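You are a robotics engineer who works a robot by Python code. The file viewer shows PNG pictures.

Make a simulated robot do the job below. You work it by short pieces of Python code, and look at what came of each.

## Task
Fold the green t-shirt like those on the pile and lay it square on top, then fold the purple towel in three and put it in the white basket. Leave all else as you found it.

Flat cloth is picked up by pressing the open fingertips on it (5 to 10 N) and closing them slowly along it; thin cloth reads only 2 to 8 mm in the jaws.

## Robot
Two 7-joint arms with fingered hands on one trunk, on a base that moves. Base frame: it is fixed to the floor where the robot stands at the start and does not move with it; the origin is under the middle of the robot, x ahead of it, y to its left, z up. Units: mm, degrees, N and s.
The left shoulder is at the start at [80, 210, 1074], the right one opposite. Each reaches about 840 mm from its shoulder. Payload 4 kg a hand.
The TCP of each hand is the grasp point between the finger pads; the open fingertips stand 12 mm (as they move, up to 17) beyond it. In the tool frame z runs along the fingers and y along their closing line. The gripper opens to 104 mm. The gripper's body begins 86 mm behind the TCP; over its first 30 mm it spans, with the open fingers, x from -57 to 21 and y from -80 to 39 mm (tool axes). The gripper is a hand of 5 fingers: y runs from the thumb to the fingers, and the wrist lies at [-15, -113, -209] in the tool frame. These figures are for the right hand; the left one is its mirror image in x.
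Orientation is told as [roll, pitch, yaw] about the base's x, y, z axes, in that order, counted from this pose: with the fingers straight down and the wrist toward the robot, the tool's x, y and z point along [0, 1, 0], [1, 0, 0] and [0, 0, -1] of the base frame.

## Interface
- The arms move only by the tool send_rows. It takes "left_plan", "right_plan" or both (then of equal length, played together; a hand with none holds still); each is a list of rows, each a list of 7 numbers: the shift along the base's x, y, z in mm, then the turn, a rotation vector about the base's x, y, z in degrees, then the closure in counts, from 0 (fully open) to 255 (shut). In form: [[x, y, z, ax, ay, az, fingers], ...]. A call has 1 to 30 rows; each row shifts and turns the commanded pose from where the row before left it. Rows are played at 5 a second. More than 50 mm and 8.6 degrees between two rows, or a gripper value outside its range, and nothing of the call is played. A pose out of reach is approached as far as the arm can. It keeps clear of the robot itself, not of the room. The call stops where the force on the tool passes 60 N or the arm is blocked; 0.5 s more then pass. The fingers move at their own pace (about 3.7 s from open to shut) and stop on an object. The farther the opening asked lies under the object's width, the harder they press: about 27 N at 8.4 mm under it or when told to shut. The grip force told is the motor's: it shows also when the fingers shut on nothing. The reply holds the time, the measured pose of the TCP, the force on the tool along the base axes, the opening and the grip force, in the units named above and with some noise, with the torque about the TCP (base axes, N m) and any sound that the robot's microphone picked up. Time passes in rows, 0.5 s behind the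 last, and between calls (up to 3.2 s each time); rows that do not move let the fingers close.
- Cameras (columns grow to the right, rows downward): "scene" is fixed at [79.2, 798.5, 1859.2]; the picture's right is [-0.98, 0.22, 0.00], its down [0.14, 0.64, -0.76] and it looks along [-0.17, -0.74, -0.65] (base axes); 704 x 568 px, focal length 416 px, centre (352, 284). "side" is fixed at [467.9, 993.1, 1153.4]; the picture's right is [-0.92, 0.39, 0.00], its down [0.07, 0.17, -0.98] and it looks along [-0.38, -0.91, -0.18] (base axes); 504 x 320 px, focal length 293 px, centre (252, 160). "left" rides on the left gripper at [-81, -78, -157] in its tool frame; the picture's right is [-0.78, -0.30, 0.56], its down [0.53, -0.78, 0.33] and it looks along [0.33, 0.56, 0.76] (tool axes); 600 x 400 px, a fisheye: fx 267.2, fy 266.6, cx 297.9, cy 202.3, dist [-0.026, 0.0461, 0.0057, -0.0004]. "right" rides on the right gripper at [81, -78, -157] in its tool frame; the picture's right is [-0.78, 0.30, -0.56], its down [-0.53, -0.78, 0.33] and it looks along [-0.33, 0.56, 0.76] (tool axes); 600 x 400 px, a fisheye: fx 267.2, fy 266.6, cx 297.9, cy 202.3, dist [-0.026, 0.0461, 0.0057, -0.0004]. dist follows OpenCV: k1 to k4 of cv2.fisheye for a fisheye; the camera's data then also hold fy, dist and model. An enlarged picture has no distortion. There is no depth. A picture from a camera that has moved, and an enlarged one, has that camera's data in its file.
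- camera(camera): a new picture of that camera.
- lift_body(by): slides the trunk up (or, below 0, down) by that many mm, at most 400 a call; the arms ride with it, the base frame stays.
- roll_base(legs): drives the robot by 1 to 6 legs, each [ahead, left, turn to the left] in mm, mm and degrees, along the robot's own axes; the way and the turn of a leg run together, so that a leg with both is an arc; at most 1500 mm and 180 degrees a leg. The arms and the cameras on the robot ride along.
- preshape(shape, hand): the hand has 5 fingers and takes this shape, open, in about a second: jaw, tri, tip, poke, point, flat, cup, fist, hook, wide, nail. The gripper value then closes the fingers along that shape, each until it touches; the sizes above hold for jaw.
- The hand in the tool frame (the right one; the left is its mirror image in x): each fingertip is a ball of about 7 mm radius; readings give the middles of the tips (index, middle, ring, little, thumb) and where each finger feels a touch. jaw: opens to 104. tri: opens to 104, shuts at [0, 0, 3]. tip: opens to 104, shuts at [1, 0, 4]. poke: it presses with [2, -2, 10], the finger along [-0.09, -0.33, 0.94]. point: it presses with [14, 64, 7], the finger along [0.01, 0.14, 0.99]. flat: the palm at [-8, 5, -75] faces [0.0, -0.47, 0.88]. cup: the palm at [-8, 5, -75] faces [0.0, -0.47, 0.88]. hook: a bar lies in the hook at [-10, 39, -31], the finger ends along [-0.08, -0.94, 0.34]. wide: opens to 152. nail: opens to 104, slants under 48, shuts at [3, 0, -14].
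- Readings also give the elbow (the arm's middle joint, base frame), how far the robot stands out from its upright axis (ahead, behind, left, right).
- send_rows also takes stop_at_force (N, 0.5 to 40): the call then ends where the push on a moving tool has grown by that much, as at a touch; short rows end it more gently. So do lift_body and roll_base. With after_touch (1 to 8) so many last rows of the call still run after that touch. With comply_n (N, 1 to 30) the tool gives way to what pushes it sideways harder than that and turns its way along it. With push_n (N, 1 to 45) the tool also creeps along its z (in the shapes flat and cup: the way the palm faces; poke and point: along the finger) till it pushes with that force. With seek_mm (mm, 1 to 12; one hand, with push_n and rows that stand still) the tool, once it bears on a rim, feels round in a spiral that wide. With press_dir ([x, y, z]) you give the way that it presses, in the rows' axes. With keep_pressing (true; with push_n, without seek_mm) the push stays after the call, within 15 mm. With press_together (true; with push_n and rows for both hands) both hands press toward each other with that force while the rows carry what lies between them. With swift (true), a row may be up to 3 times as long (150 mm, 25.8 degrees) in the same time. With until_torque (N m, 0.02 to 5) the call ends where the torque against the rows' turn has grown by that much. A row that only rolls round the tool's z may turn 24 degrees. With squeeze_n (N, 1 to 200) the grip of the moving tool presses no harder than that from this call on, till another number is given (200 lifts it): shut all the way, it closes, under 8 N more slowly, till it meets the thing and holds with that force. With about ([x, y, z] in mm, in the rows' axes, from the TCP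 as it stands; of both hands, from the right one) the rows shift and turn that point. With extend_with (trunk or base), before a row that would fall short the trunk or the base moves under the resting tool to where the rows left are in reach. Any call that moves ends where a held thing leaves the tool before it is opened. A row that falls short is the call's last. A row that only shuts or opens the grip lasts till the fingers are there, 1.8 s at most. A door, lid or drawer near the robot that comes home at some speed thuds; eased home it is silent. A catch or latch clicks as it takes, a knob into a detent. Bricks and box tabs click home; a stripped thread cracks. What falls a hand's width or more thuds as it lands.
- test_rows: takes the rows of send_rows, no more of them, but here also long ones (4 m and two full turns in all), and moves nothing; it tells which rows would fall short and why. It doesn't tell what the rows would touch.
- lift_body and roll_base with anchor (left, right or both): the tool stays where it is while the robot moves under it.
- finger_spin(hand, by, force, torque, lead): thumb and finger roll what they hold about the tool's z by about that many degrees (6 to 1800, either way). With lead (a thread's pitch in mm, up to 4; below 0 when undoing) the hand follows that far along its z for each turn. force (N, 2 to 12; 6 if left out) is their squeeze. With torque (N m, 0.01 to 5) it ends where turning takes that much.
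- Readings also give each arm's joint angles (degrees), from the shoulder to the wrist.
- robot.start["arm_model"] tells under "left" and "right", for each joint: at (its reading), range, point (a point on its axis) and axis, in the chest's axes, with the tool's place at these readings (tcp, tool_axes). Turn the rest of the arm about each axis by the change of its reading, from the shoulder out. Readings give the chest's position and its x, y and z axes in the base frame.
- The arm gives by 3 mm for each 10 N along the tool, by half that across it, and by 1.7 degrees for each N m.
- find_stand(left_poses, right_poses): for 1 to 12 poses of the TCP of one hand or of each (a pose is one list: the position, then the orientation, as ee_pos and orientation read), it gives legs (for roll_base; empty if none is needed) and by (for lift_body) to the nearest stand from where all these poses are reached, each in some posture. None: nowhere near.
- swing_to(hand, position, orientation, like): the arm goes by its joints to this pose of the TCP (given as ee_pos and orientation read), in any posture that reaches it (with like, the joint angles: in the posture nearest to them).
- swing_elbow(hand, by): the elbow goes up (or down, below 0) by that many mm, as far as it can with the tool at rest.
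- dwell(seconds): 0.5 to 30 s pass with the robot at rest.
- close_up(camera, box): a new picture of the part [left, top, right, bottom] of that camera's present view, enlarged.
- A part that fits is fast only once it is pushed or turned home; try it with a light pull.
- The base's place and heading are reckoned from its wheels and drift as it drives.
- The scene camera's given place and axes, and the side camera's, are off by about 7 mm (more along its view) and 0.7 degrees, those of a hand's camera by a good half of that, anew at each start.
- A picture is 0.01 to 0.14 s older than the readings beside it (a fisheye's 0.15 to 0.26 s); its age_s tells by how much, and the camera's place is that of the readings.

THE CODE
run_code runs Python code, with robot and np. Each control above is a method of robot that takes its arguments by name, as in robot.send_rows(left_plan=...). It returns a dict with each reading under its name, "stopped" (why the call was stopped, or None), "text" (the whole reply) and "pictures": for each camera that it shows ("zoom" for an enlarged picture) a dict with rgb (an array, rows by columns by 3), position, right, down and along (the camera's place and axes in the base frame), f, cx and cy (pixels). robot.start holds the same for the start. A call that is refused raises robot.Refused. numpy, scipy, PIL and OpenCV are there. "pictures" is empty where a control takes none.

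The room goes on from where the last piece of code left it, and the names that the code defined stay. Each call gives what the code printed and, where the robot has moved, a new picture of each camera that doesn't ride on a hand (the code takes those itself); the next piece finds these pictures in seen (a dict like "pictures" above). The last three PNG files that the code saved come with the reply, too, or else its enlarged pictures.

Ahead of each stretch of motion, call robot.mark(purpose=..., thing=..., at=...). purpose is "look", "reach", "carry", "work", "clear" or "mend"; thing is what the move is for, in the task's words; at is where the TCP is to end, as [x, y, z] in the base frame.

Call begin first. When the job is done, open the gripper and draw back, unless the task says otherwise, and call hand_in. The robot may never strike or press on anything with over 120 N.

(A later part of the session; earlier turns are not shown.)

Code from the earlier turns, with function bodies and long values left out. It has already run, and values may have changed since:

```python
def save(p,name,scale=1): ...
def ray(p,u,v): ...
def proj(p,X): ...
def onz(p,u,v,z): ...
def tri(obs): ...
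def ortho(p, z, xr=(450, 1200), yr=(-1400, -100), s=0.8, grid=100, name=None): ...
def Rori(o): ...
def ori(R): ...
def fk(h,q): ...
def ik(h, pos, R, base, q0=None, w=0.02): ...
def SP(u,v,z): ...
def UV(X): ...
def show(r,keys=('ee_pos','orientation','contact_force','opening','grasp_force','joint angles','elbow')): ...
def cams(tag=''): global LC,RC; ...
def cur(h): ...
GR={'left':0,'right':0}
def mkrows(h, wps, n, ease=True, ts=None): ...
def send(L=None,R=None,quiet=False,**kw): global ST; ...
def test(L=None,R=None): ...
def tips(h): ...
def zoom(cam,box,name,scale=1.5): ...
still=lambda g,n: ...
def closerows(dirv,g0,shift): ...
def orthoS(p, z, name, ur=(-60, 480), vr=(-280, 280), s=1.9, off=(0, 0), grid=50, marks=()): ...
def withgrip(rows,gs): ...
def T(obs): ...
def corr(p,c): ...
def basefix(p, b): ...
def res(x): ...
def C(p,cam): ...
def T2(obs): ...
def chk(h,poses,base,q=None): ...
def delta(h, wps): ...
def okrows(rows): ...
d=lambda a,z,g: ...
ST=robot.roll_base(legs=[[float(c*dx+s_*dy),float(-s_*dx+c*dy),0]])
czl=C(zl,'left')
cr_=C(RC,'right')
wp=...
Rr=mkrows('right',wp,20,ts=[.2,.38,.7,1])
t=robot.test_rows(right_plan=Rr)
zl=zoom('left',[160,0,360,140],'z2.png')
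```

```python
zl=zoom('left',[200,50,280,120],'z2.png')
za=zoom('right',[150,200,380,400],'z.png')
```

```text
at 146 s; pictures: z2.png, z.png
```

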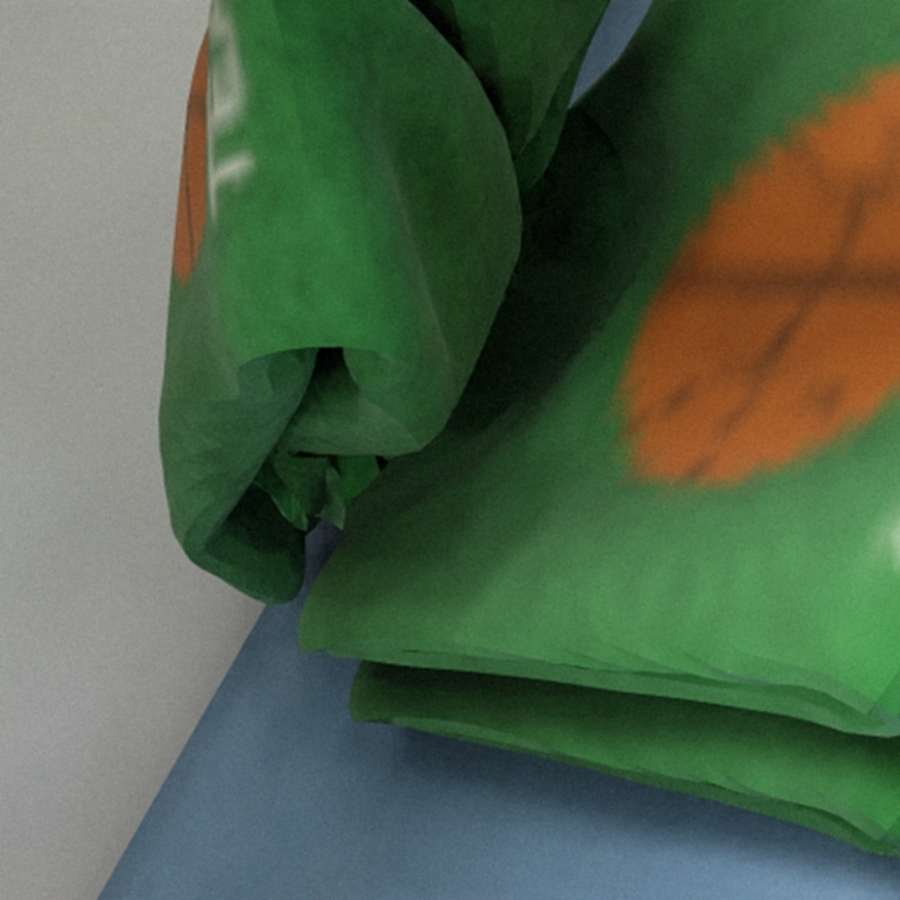

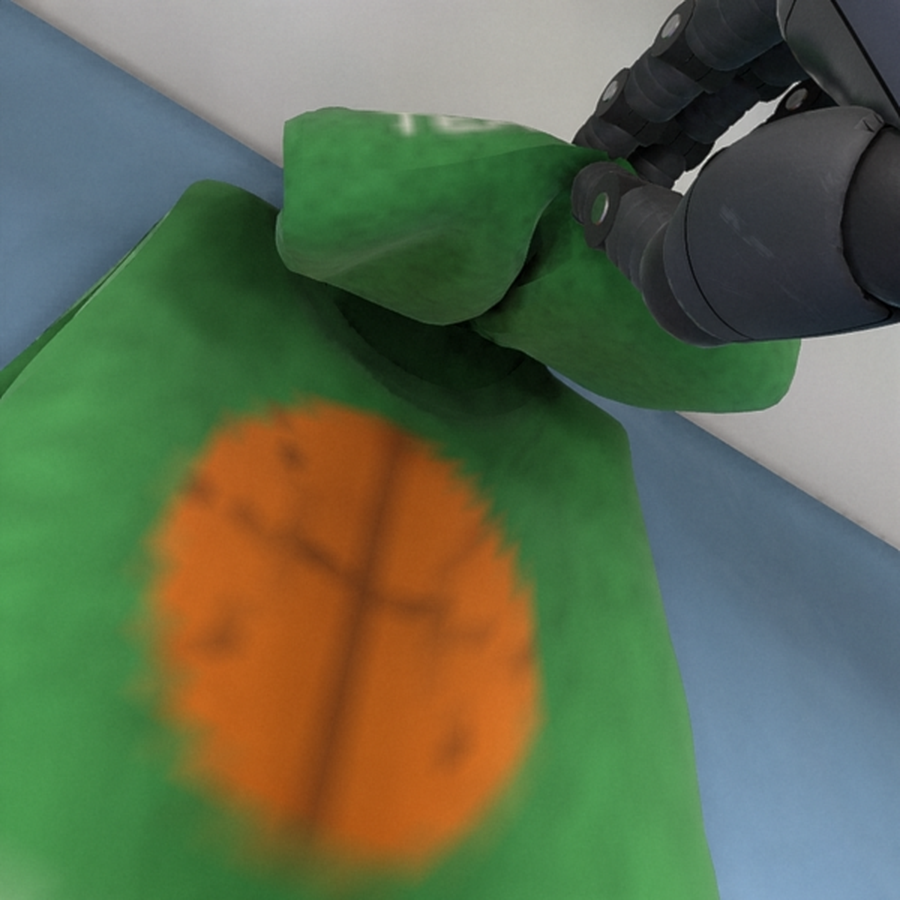

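```python
wp=[([960,-426,900],[0,-45,6],255),([915,-426,874],[0,-42,6],255)]
Rr=mkrows('right',wp,12)
t=robot.test_rows(right_plan=Rr);print(t['text'][:200])
if 'every row is in reach' in t['text']:
    send(None,Rr)
cams()
zl=zoom('left',[200,10,350,130],'z2.png')
zs=zoom('scene',[0,280,75,350],'z.png')
```

```text
every row is in reach
right fingertips at the last pose, as now bent (base frame): [[927.0, -423.0, 879.0], [926.0, -437.0, 878.0], [921.0, -454.0, 876.0], [916.0, -469.0, 887.0], [915.0, -427.0, 875.
stopped: None t 148.7 base [277.0, -438.9, -0.6] chest [278.6, -437.5, 1199.4]
  left ee_pos=[690.2, -182.0, 905.0] orientation=[0.3, -0.1, -35.2] contact_force=[-1.0, 0.0, 0.6] opening=36.8 grasp_force=0.0 joint angles=[55.0, 17.3, -31.4, 115.5, 40.5, -102.7, -38.5] elbow=[393.0, -164.0, 908.0]
  right ee_pos=[915.0, -426.4, 874.7] orientation=[0.3, -42.2, 5.7] contact_force=[1.0, -2.0, 1.1] opening=2.2 grasp_force=27.2 joint angles=[-19.4, 21.1, -14.1, 73.7, -55.1, -30.2, 61.9] elbow=[440.0, -625.0, 913.0]
at 149 s; pictures: scene, side, r.png, z2.png, z.png
```

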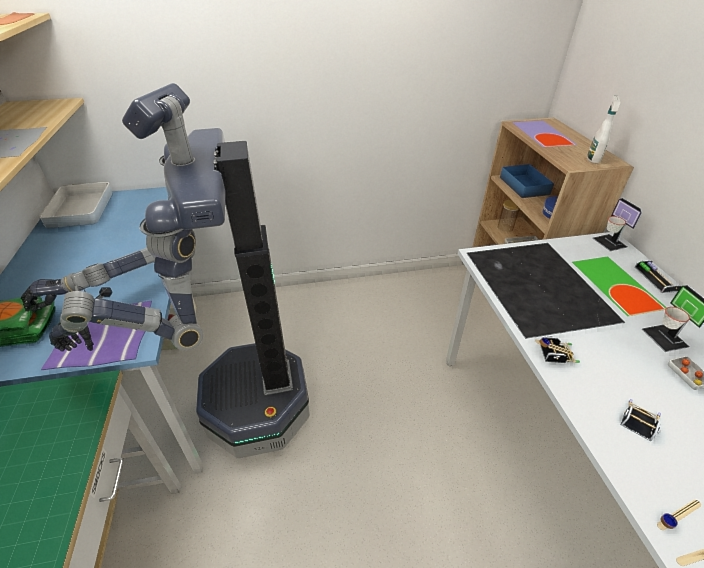

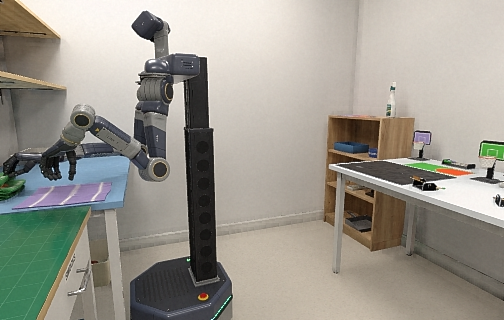

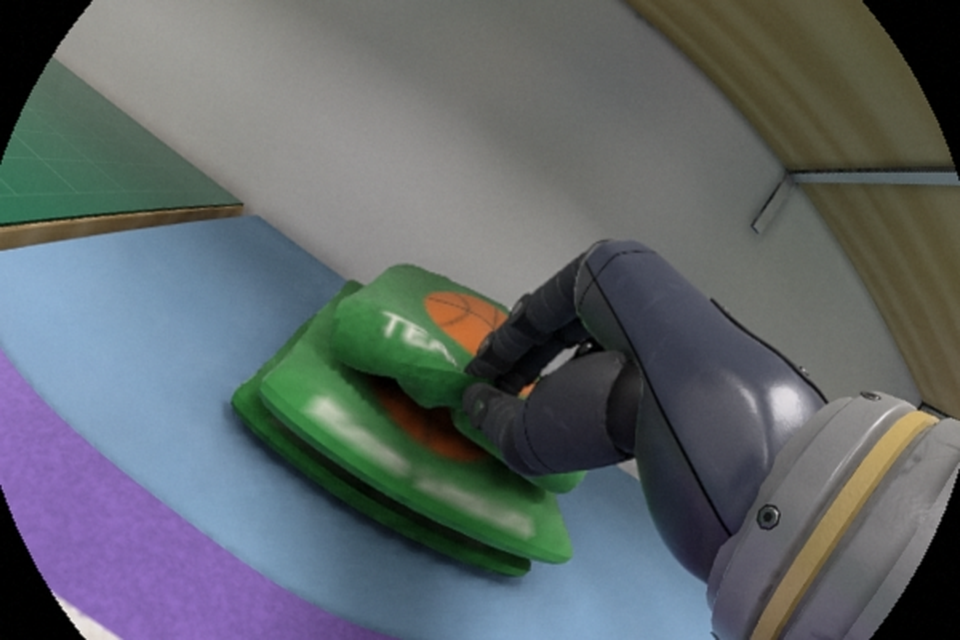

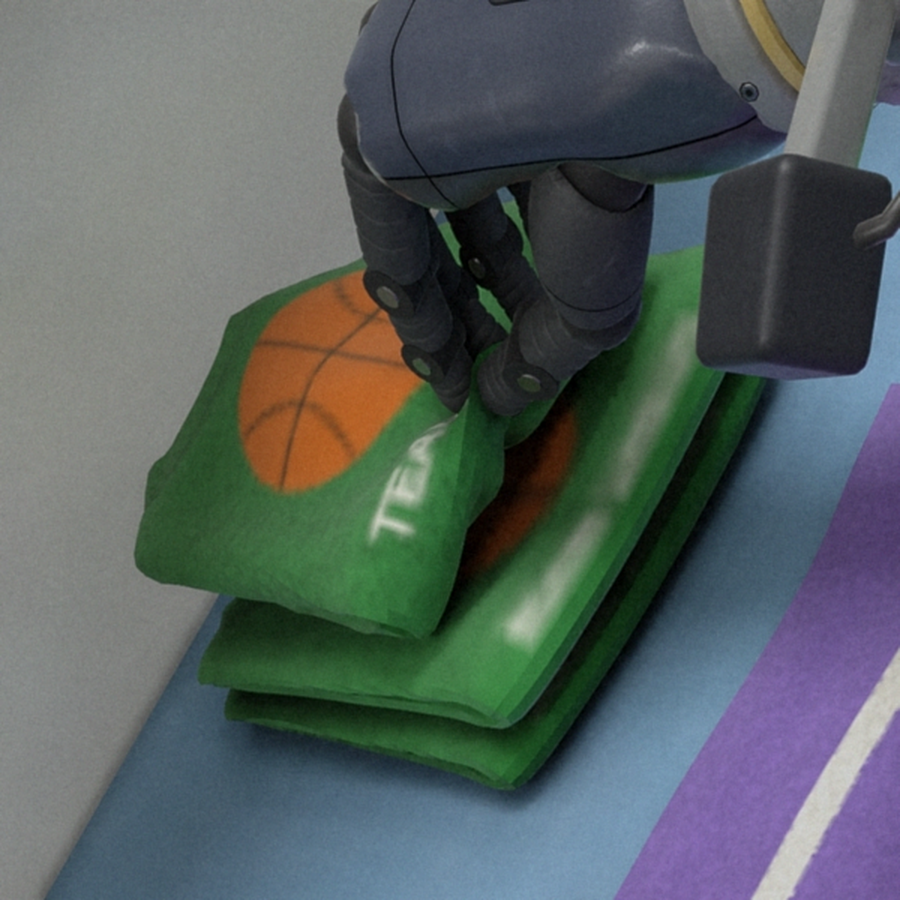

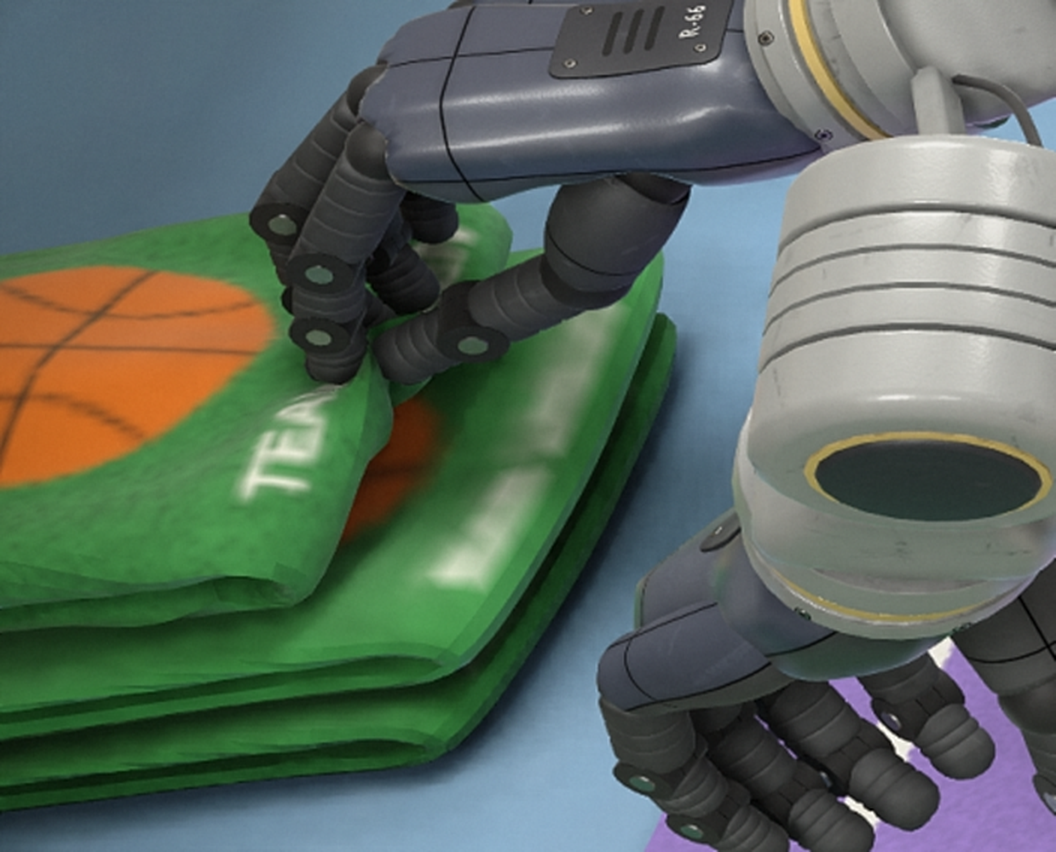

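```python
czl=C(zl,'left');cr_=C(RC,'right');cs=C(zs,'scene')
print('pile near left',T2([(czl,505/1.5,725/1.5),(cr_,262/1.6,395/1.6),(cs,455/1.5,668/1.5)]))
print('pile near right',T2([(cr_,570/1.6,556/1.6),(cs,660/1.5,258/1.5)]))
print('near left',T2([(czl,425/1.5,632/1.5),(cr_,333/1.6,335/1.6),(cs,300/1.5,595/1.5)]))
print('near right',T2([(cr_,580/1.6,483/1.6),(cs,505/1.5,225/1.5)]))
print('T',T2([(czl,373/1.5,535/1.5),(cr_,384/1.6,314/1.6),(cs,243/1.5,492/1.5)]))
print('ball centre',T2([(czl,328/1.5,353/1.5),(cs,57/1.5,346/1.5)]))
print('far left',T2([(czl,138/1.5,555/1.5),(cr_,400/1.6,266/1.6)]))
```

```text
pile near left ([900.9, -344.1, 828.8], [1.7, 1.1, 0.7])
pile near right ([892.0, -510.9, 834.4], [4.1, 4.1])
near left ([930.6, -356.7, 854.8], [3.1, 2.8, 2.4])
near right ([917.4, -499.2, 863.5], [3.9, 3.9])
T ([938.0, -371.6, 879.0], [1.6, 1.3, 0.6])
ball centre ([999.7, -433.6, 890.7], [1.3, 1.3])
far left ([1099.3, -368.3, 872.3], [4.8, 4.8])
at 149 s; pictures: none, as the robot has not moved
```

```python
Rr=mkrows('right',[([888,-425,864],[0,-40,8],255)],7)
send(None,Rr)
robot.mark(purpose='clear',thing='folded green t-shirt',at=[850,-428,905])
n=10
Rr=mkrows('right',[([884,-425,866],[0,-39,8],180),([862,-427,885],[0,-34,7],180),([850,-428,905],[0,-28,5],180)],n,ease=False,ts=[.45,.75,1])
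withgrip(Rr,[195,180]+[180]*8)
send(None,Rr)
cams()
zl=zoom('left',[200,10,350,130],'z2.png')
zs=zoom('scene',[0,280,75,350],'z.png')
```

```text
stopped: None t 150.5 base [277.0, -438.9, -0.6] chest [278.5, -437.6, 1199.4]
  left ee_pos=[690.2, -182.1, 905.0] orientation=[0.3, -0.1, -35.2] contact_force=[-1.0, 0.1, 0.7] opening=36.8 grasp_force=0.0 joint angles=[55.0, 17.3, -31.4, 115.5, 40.5, -102.7, -38.5] elbow=[393.0, -164.0, 908.0]
  right ee_pos=[888.1, -425.0, 864.1] orientation=[0.0, -40.3, 8.0] contact_force=[2.2, 0.0, 0.4] opening=2.2 grasp_force=27.1 joint angles=[-18.6, 16.6, -15.0, 78.6, -50.3, -30.0, 56.4] elbow=[419.0, -634.0, 907.0]
stopped: None t 152.9 base [277.0, -438.9, -0.6] chest [278.5, -437.4, 1199.4]
  left ee_pos=[690.3, -181.9, 904.9] orientation=[0.3, -0.1, -35.2] contact_force=[-1.1, 0.0, 0.7] opening=36.8 grasp_force=0.0 joint angles=[55.0, 17.3, -31.4, 115.5, 40.5, -102.6, -38.5] elbow=[393.0, -164.0, 908.0]
  right ee_pos=[850.0, -427.7, 905.2] orientation=[-0.1, -27.7, 5.2] contact_force=[3.1, -1.5, -1.8] opening=30.1 grasp_force=0.1 joint angles=[-19.8, 20.2, -16.8, 92.0, -29.2, -55.8, 36.5] elbow=[436.0, -627.0, 911.0]
at 153 s; pictures: scene, side, r.png, z2.png, z.png
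```

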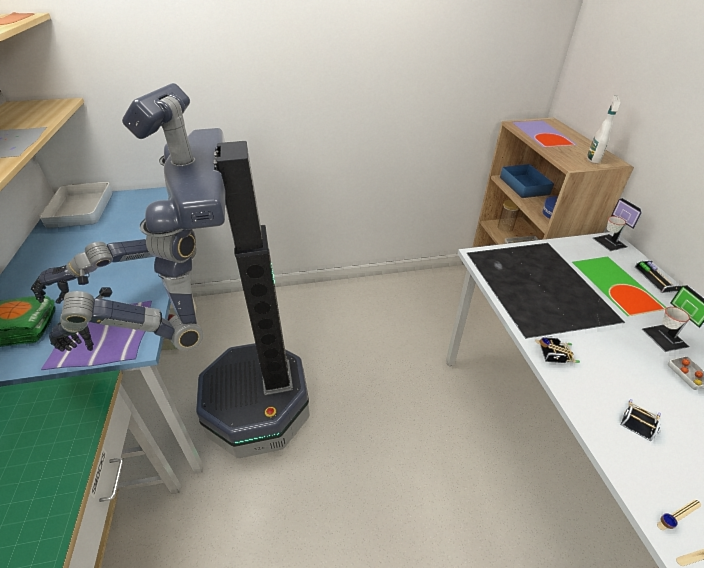

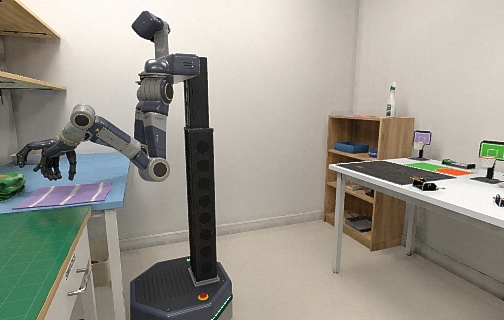

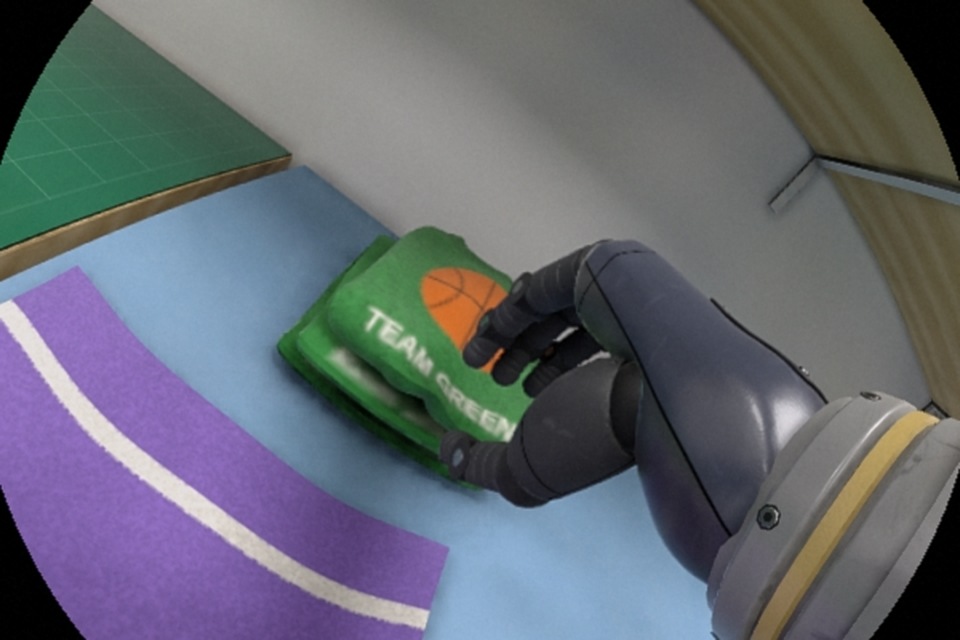

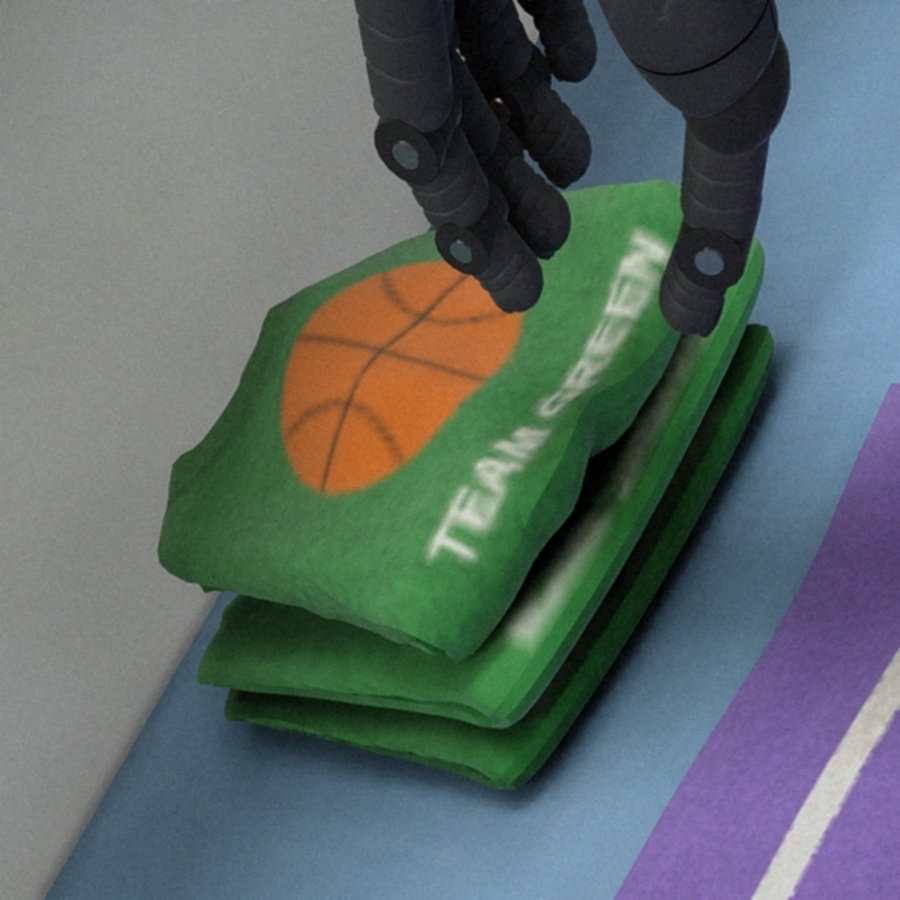

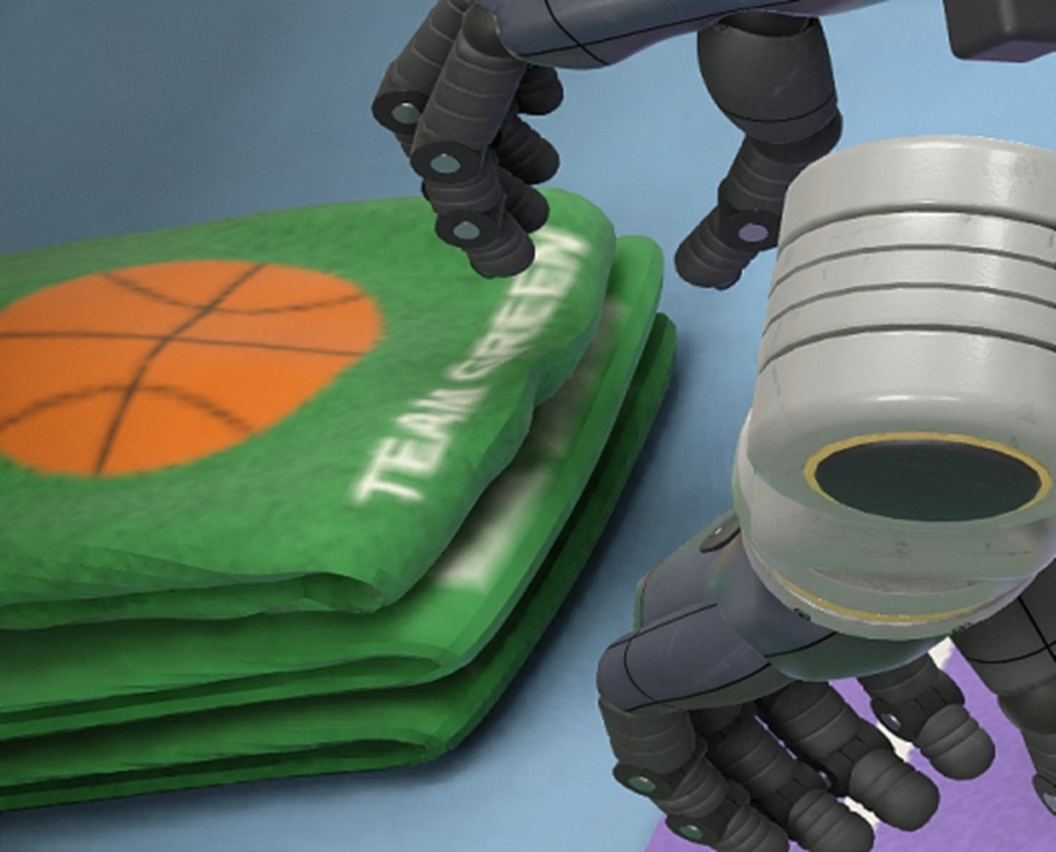

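```python
czl=C(zl,'left');cr_=C(RC,'right');cs=C(zs,'scene')
za=zoom('right',[160,120,340,300],'z.png');ca=C(za,'right')
print('near left',T2([(czl,455/1.5,655/1.5),(cs,375/1.5,605/1.5)]))
print('near right',T2([(czl,672/1.5,186/1.5),(cs,580/1.5,197/1.5)]))
print('T',T2([(czl,430/1.5,557/1.5),(cr_,366/1.6,325/1.6),(cs,357/1.5,495/1.5)]))
print('ball centre',T2([(czl,378/1.5,350/1.5),(cs,166/1.5,339/1.5)]))
print('ball left',T2([(czl,323/1.5,492/1.5),(cs,98/1.5,474/1.5),(cr_,428/1.6,274/1.6)]))
print('far left',T2([(czl,160/1.5,555/1.5),(cr_,425/1.6,228/1.6)]))
print('collar left',T2([(czl,174/1.5,464/1.5),(cr_,462/1.6,238/1.6)]))
zb=zoom('side',[0,160,50,210],'z3.png',2.2)
```

```text
near left ([915.9, -354.7, 847.5], [1.4, 1.4])
near right ([892.0, -492.3, 872.9], [2.1, 2.1])
T ([912.3, -370.9, 870.0], [3.7, 5.9, 2.3])
ball centre ([973.8, -433.5, 888.1], [1.6, 1.6])
ball left ([979.0, -388.1, 881.0], [1.2, 1.8, 1.7])
far left ([1077.3, -369.0, 875.7], [2.2, 2.2])
collar left ([1087.1, -402.7, 885.0], [0.6, 0.6])
at 153 s; pictures: z.png, z3.png
```

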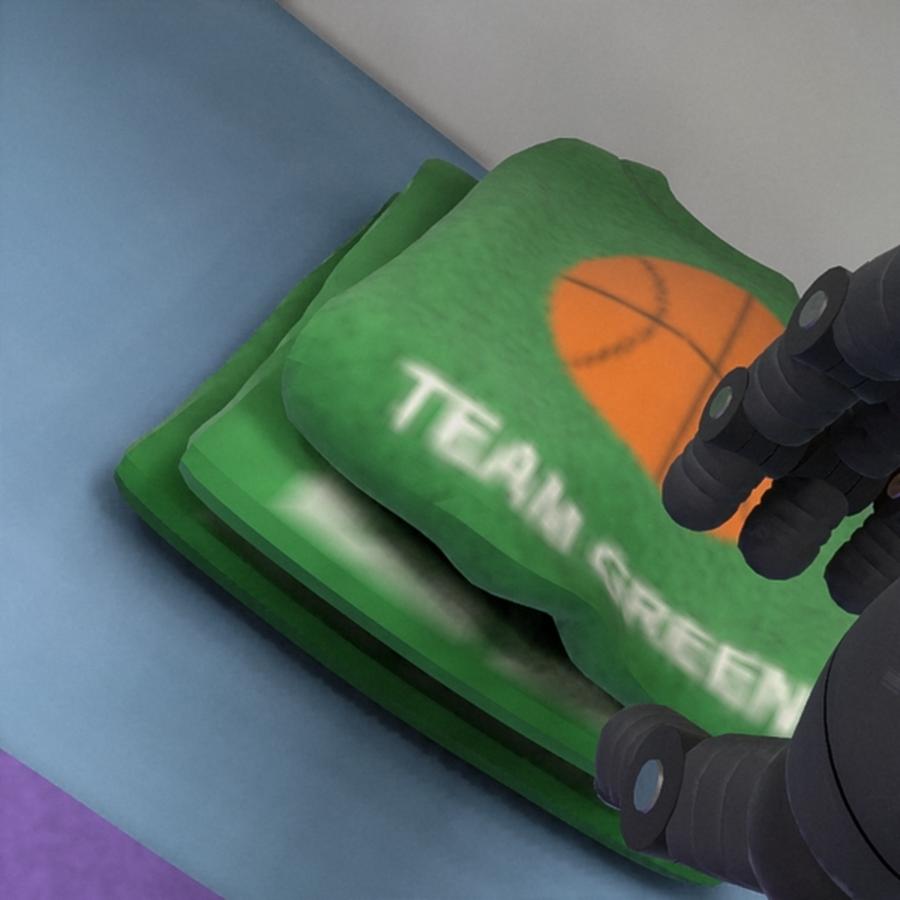

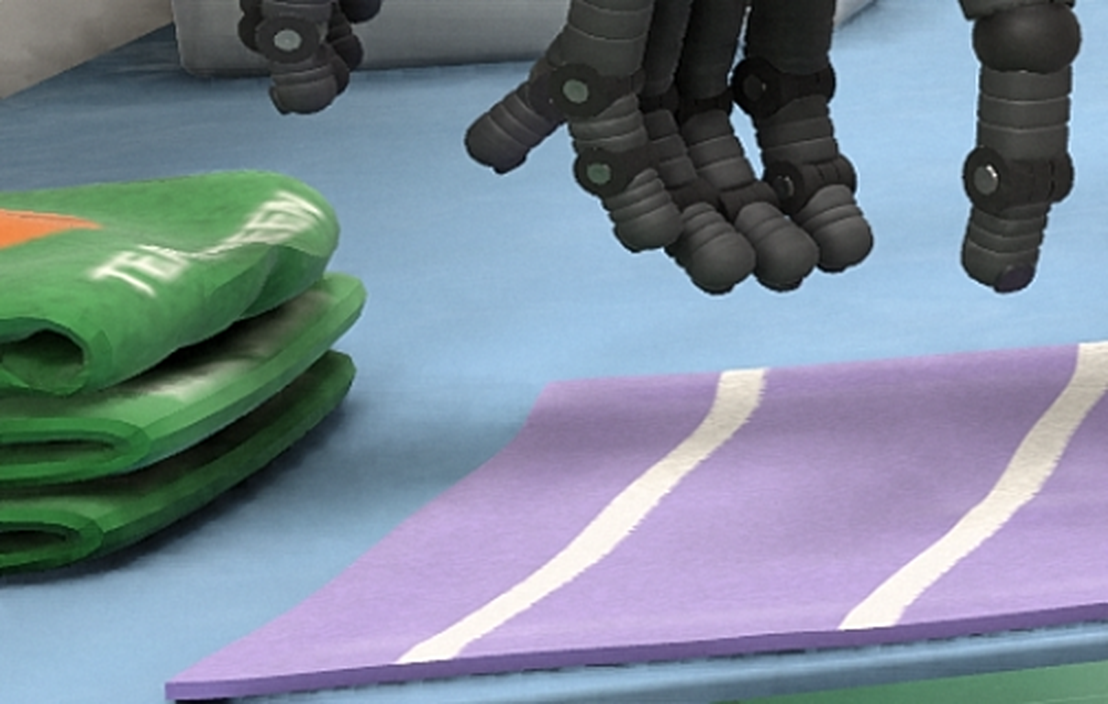

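```python
robot.mark(purpose='work',thing='folded green t-shirt, pat it flat on the pile',at=[985,-422,800])
ST=robot.preshape(shape='flat',hand='right');GR['right']=0
show(ST);print(ST['right_fingertips'],ST['right_shape']);print(tips('right'))
p,o=cur('right');R=Rori(o);print('palm',(p+R@np.array([-8,5,-75.])).round(),(R@np.array([0,-.47,.88])).round(3))
zb=zoom('side',[0,120,110,210],'z3.png',2.2)
LC=robot.camera(camera='left')['pictures']['left'];save(LC,'l.png',1.6)
```

```text
stopped: None t 153.8 base [277.0, -438.9, -0.6] chest [278.5, -437.5, 1199.4]
  left ee_pos=[690.2, -182.0, 905.0] orientation=[0.3, -0.1, -35.2] contact_force=[-1.0, 0.1, 0.7] opening=36.8 grasp_force=0.1 joint angles=[55.0, 17.3, -31.4, 115.5, 40.5, -102.6, -38.5] elbow=[393.0, -164.0, 908.0]
  right ee_pos=[850.2, -427.8, 905.3] orientation=[-0.1, -27.8, 5.2] contact_force=[3.1, -1.5, -1.7] opening=96.0 grasp_force=0.1 joint angles=[-19.7, 20.2, -16.8, 91.9, -29.3, -55.7, 36.5] elbow=[436.0, -627.0, 911.0]
[[12.6, 92.8, -21.3], [-9.7, 103.7, -15.4], [-31.9, 91.4, -18.1], [-53.6, 71.0, -30.7], [46.0, 53.1, -44.8]] flat
[[ 921. -409.  967.]
 [ 935. -430.  967.]
 [ 925. -453.  964.]
 [ 903. -477.  966.]
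 [ 872. -380.  970.]]
palm [ 820. -438.  974.] [-0.005 -0.002 -0.998]
at 154 s; pictures: scene, side, z3.png, l.png
```

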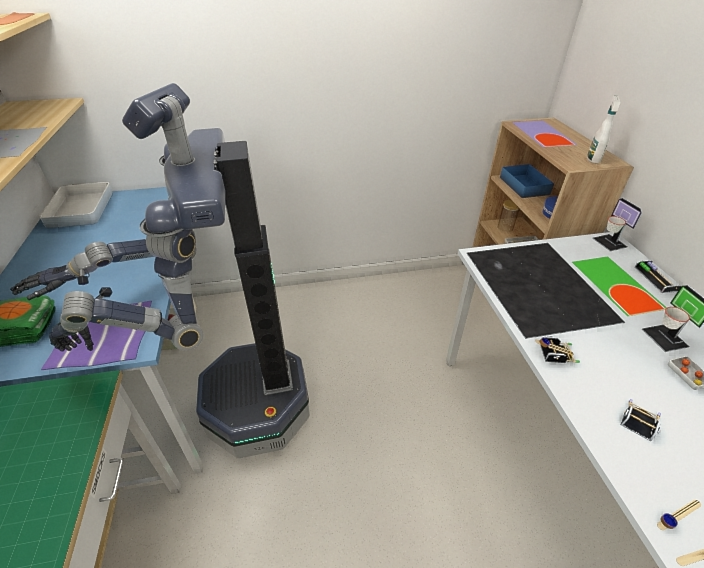

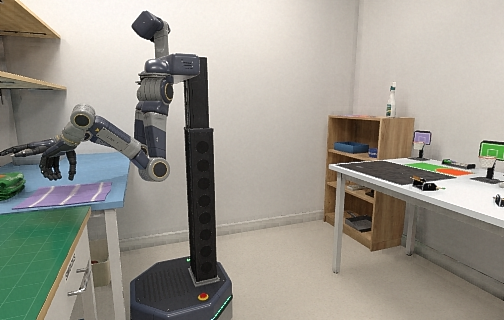

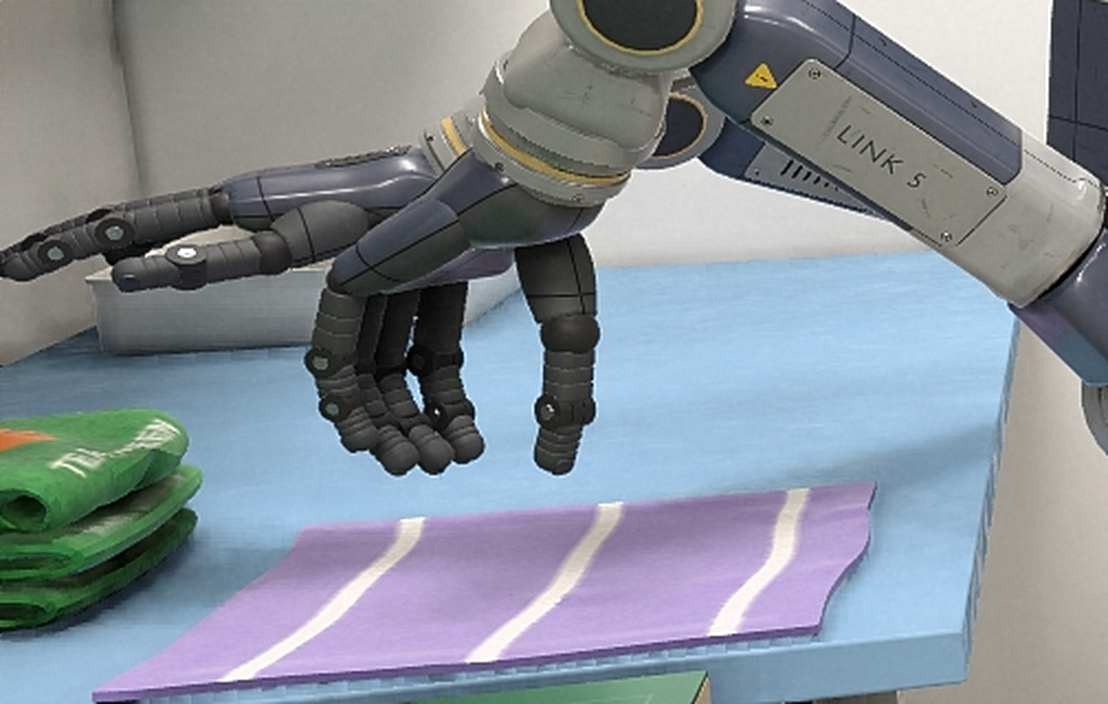

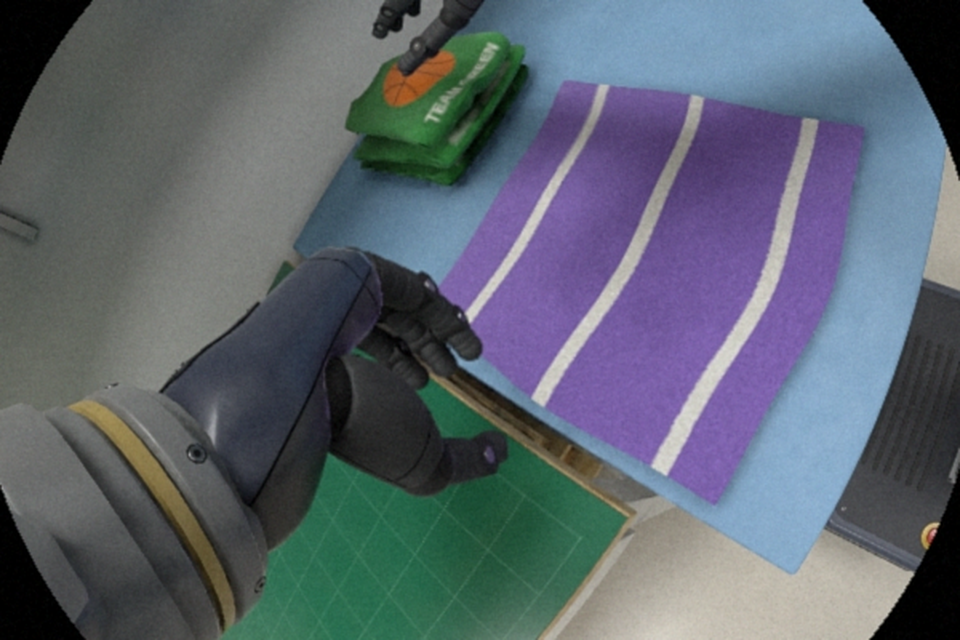

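```python
Rr=mkrows('right',[([950,-425,880],[0,-30,3],0),([991,-423,850],[0,-32,1],0),([992,-423,832],[0,-32,1],0)],10)
t=robot.test_rows(right_plan=Rr+[[0,0,-48,0,0,0,0]]);print(t['text'][:300])
if 'every row is in reach' in t['text']:
    send(None,Rr)
    send(None,[[0,0,-4,0,0,0,0]]*12,stop_at_force=18)
    print(tips('right'))
zb=zoom('side',[0,150,70,210],'z3.png',2.2)
zl=zoom('left',[200,10,350,130],'z2.png')
```

```text
every row is in reach
right fingertips at the last pose, as now bent (base frame): [[1060.0, -410.0, 850.0], [1071.0, -432.0, 851.0], [1061.0, -454.0, 847.0], [1037.0, -476.0, 847.0], [1012.0, -377.0, 850.0]]
stopped: None t 156.3 base [277.0, -438.9, -0.6] chest [279.1, -437.4, 1199.7]
  left ee_pos=[690.3, -182.0, 904.9] orientation=[0.3, -0.1, -35.2] contact_force=[-1.3, 0.1, 0.7] opening=36.8 grasp_force=0.1 joint angles=[55.0, 17.2, -31.4, 115.6, 40.5, -102.7, -38.6] elbow=[392.0, -165.0, 908.0]
  right ee_pos=[992.0, -422.9, 831.5] orientation=[0.1, -31.7, 1.2] contact_force=[1.9, -0.8, 1.6] opening=0.0 grasp_force=0.1 joint angles=[-19.6, 40.3, -15.5, 45.6, -47.2, -32.0, 64.1] elbow=[525.0, -596.0, 958.0]
stopped: stopped in row 12 (right hand): the force on the tool changed by as much as was asked; the commanded pose now lies on the row's line, as far along as the tool got t 159.5 base [277.0, -438.9, -0.6] chest [277.7, -437.7, 1199.6]
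  left ee_pos=[689.9, -182.2, 905.2] orientation=[0.3, -0.1, -35.2] contact_force=[-1.7, 0.2, 1.3] opening=36.8 grasp_force=0.0 joint angles=[54.9, 17.3, -31.4, 115.4, 40.5, -102.6, -38.5] elbow=[393.0, -164.0, 908.0]
  right ee_pos=[994.3, -420.2, 798.3] orientation=[1.2, -32.2, 0.8] contact_force=[0.5, -2.2, 5.0] opening=0.0 grasp_force=0.1 joint angles=[-20.3, 41.6, -16.4, 36.5, -58.7, -27.7, 79.0] elbow=[530.0, -593.0, 963.0]
[[1062. -408.  871.]
 [1073. -430.  871.]
 [1065. -452.  870.]
 [1040. -476.  868.]
 [1017. -380.  869.]]
at 160 s; pictures: scene, side, z3.png, z2.png
```

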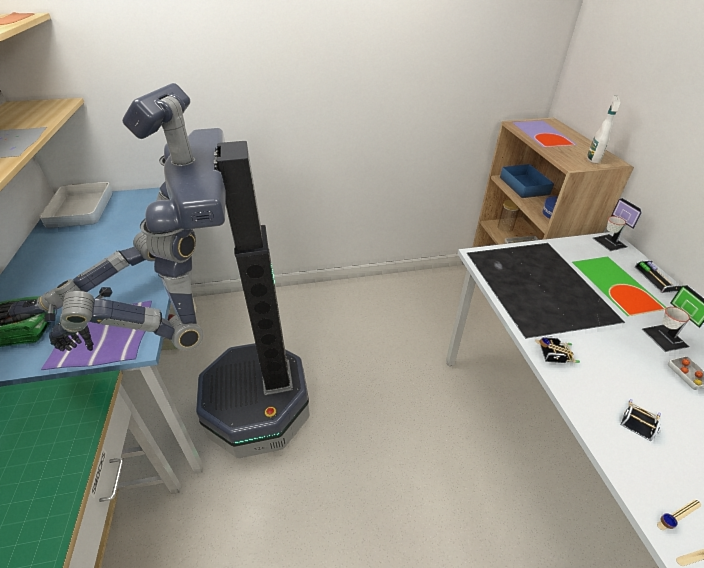

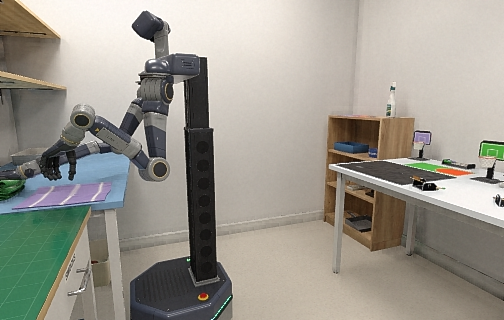

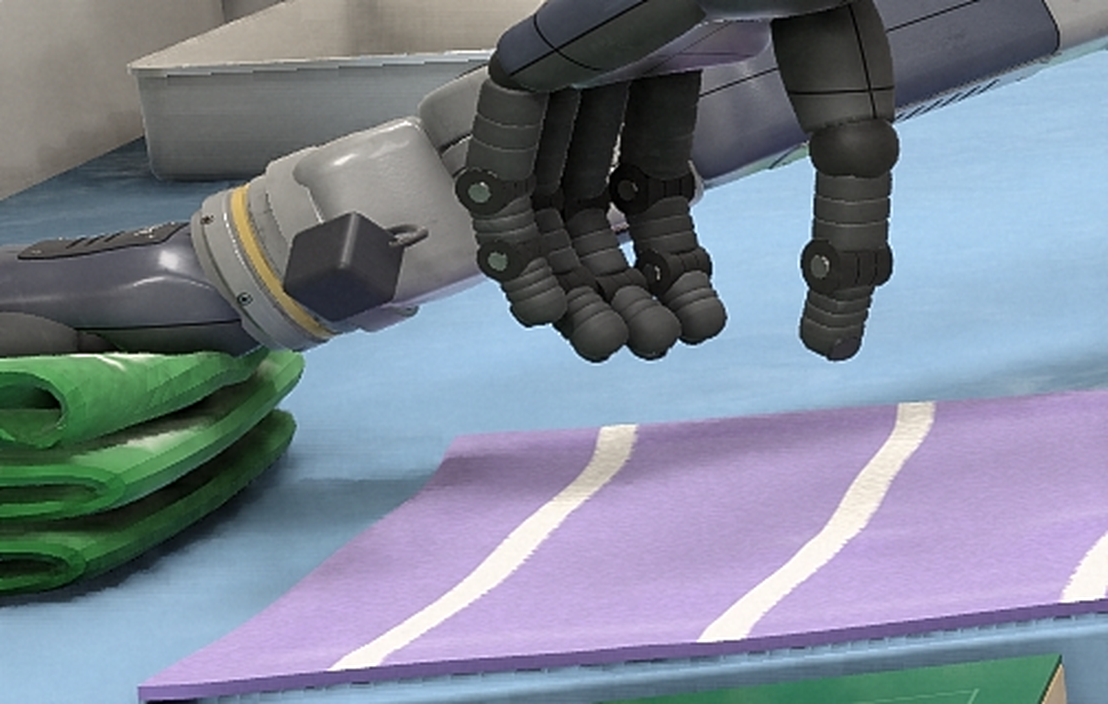

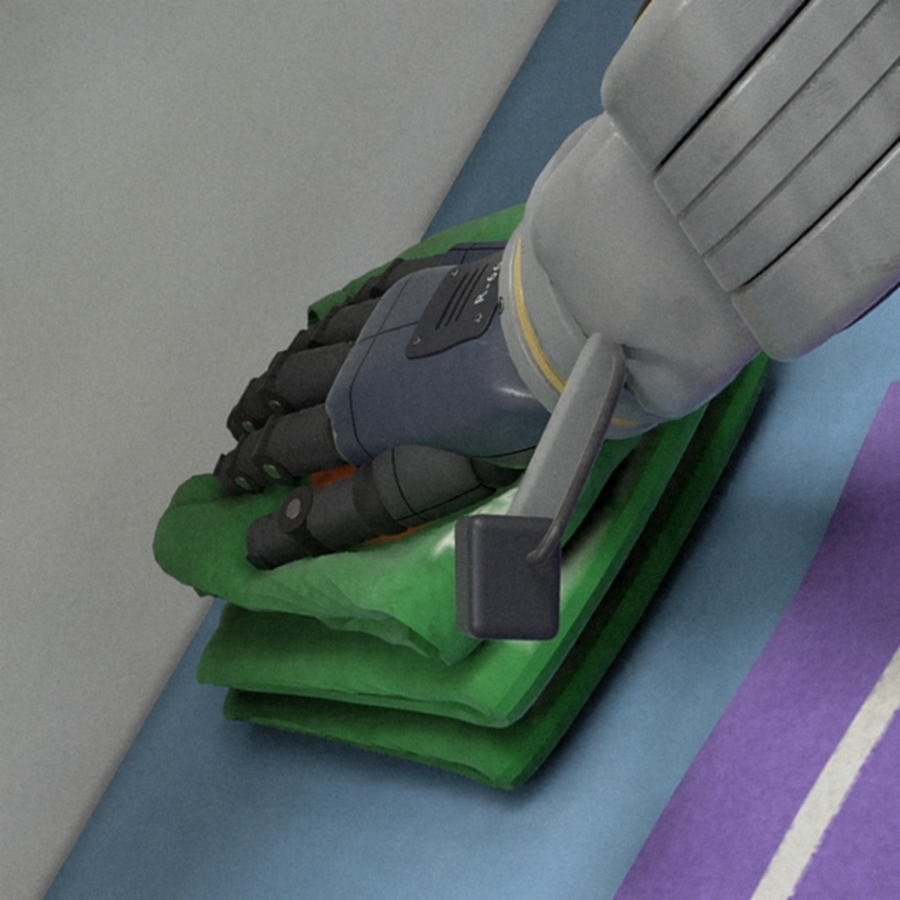

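```python
robot.mark(purpose='clear',thing='folded green t-shirt',at=[800,-455,905])
Rr=mkrows('right',[([993,-422,845],[0,-31,1],0),([930,-432,890],[0,-27,1],0),([790,-455,905],[0,-15,0],0)],13,ts=[.28,.58,1])
print(okrows(Rr))
send(None,Rr)
cams()
zl=zoom('left',[200,10,350,130],'z2.png')
zs=zoom('scene',[0,280,75,350],'z.png')
```

```text
(np.float64(29.7), np.float64(2.4))
stopped: None t 162.7 base [277.0, -438.9, -0.6] chest [278.6, -437.5, 1199.7]
  left ee_pos=[690.4, -182.0, 904.9] orientation=[0.3, -0.1, -35.2] contact_force=[-1.7, -0.2, 1.0] opening=36.8 grasp_force=0.1 joint angles=[55.0, 17.3, -31.4, 115.4, 40.5, -102.6, -38.6] elbow=[393.0, -164.0, 908.0]
  right ee_pos=[790.0, -455.2, 901.7] orientation=[-0.4, -15.0, 0.2] contact_force=[1.4, 0.0, 0.3] opening=0.0 grasp_force=0.1 joint angles=[-22.0, 18.7, -14.8, 101.7, -24.8, -76.4, 33.1] elbow=[428.0, -626.0, 909.0]
at 163 s; pictures: scene, side, r.png, z2.png, z.png
```

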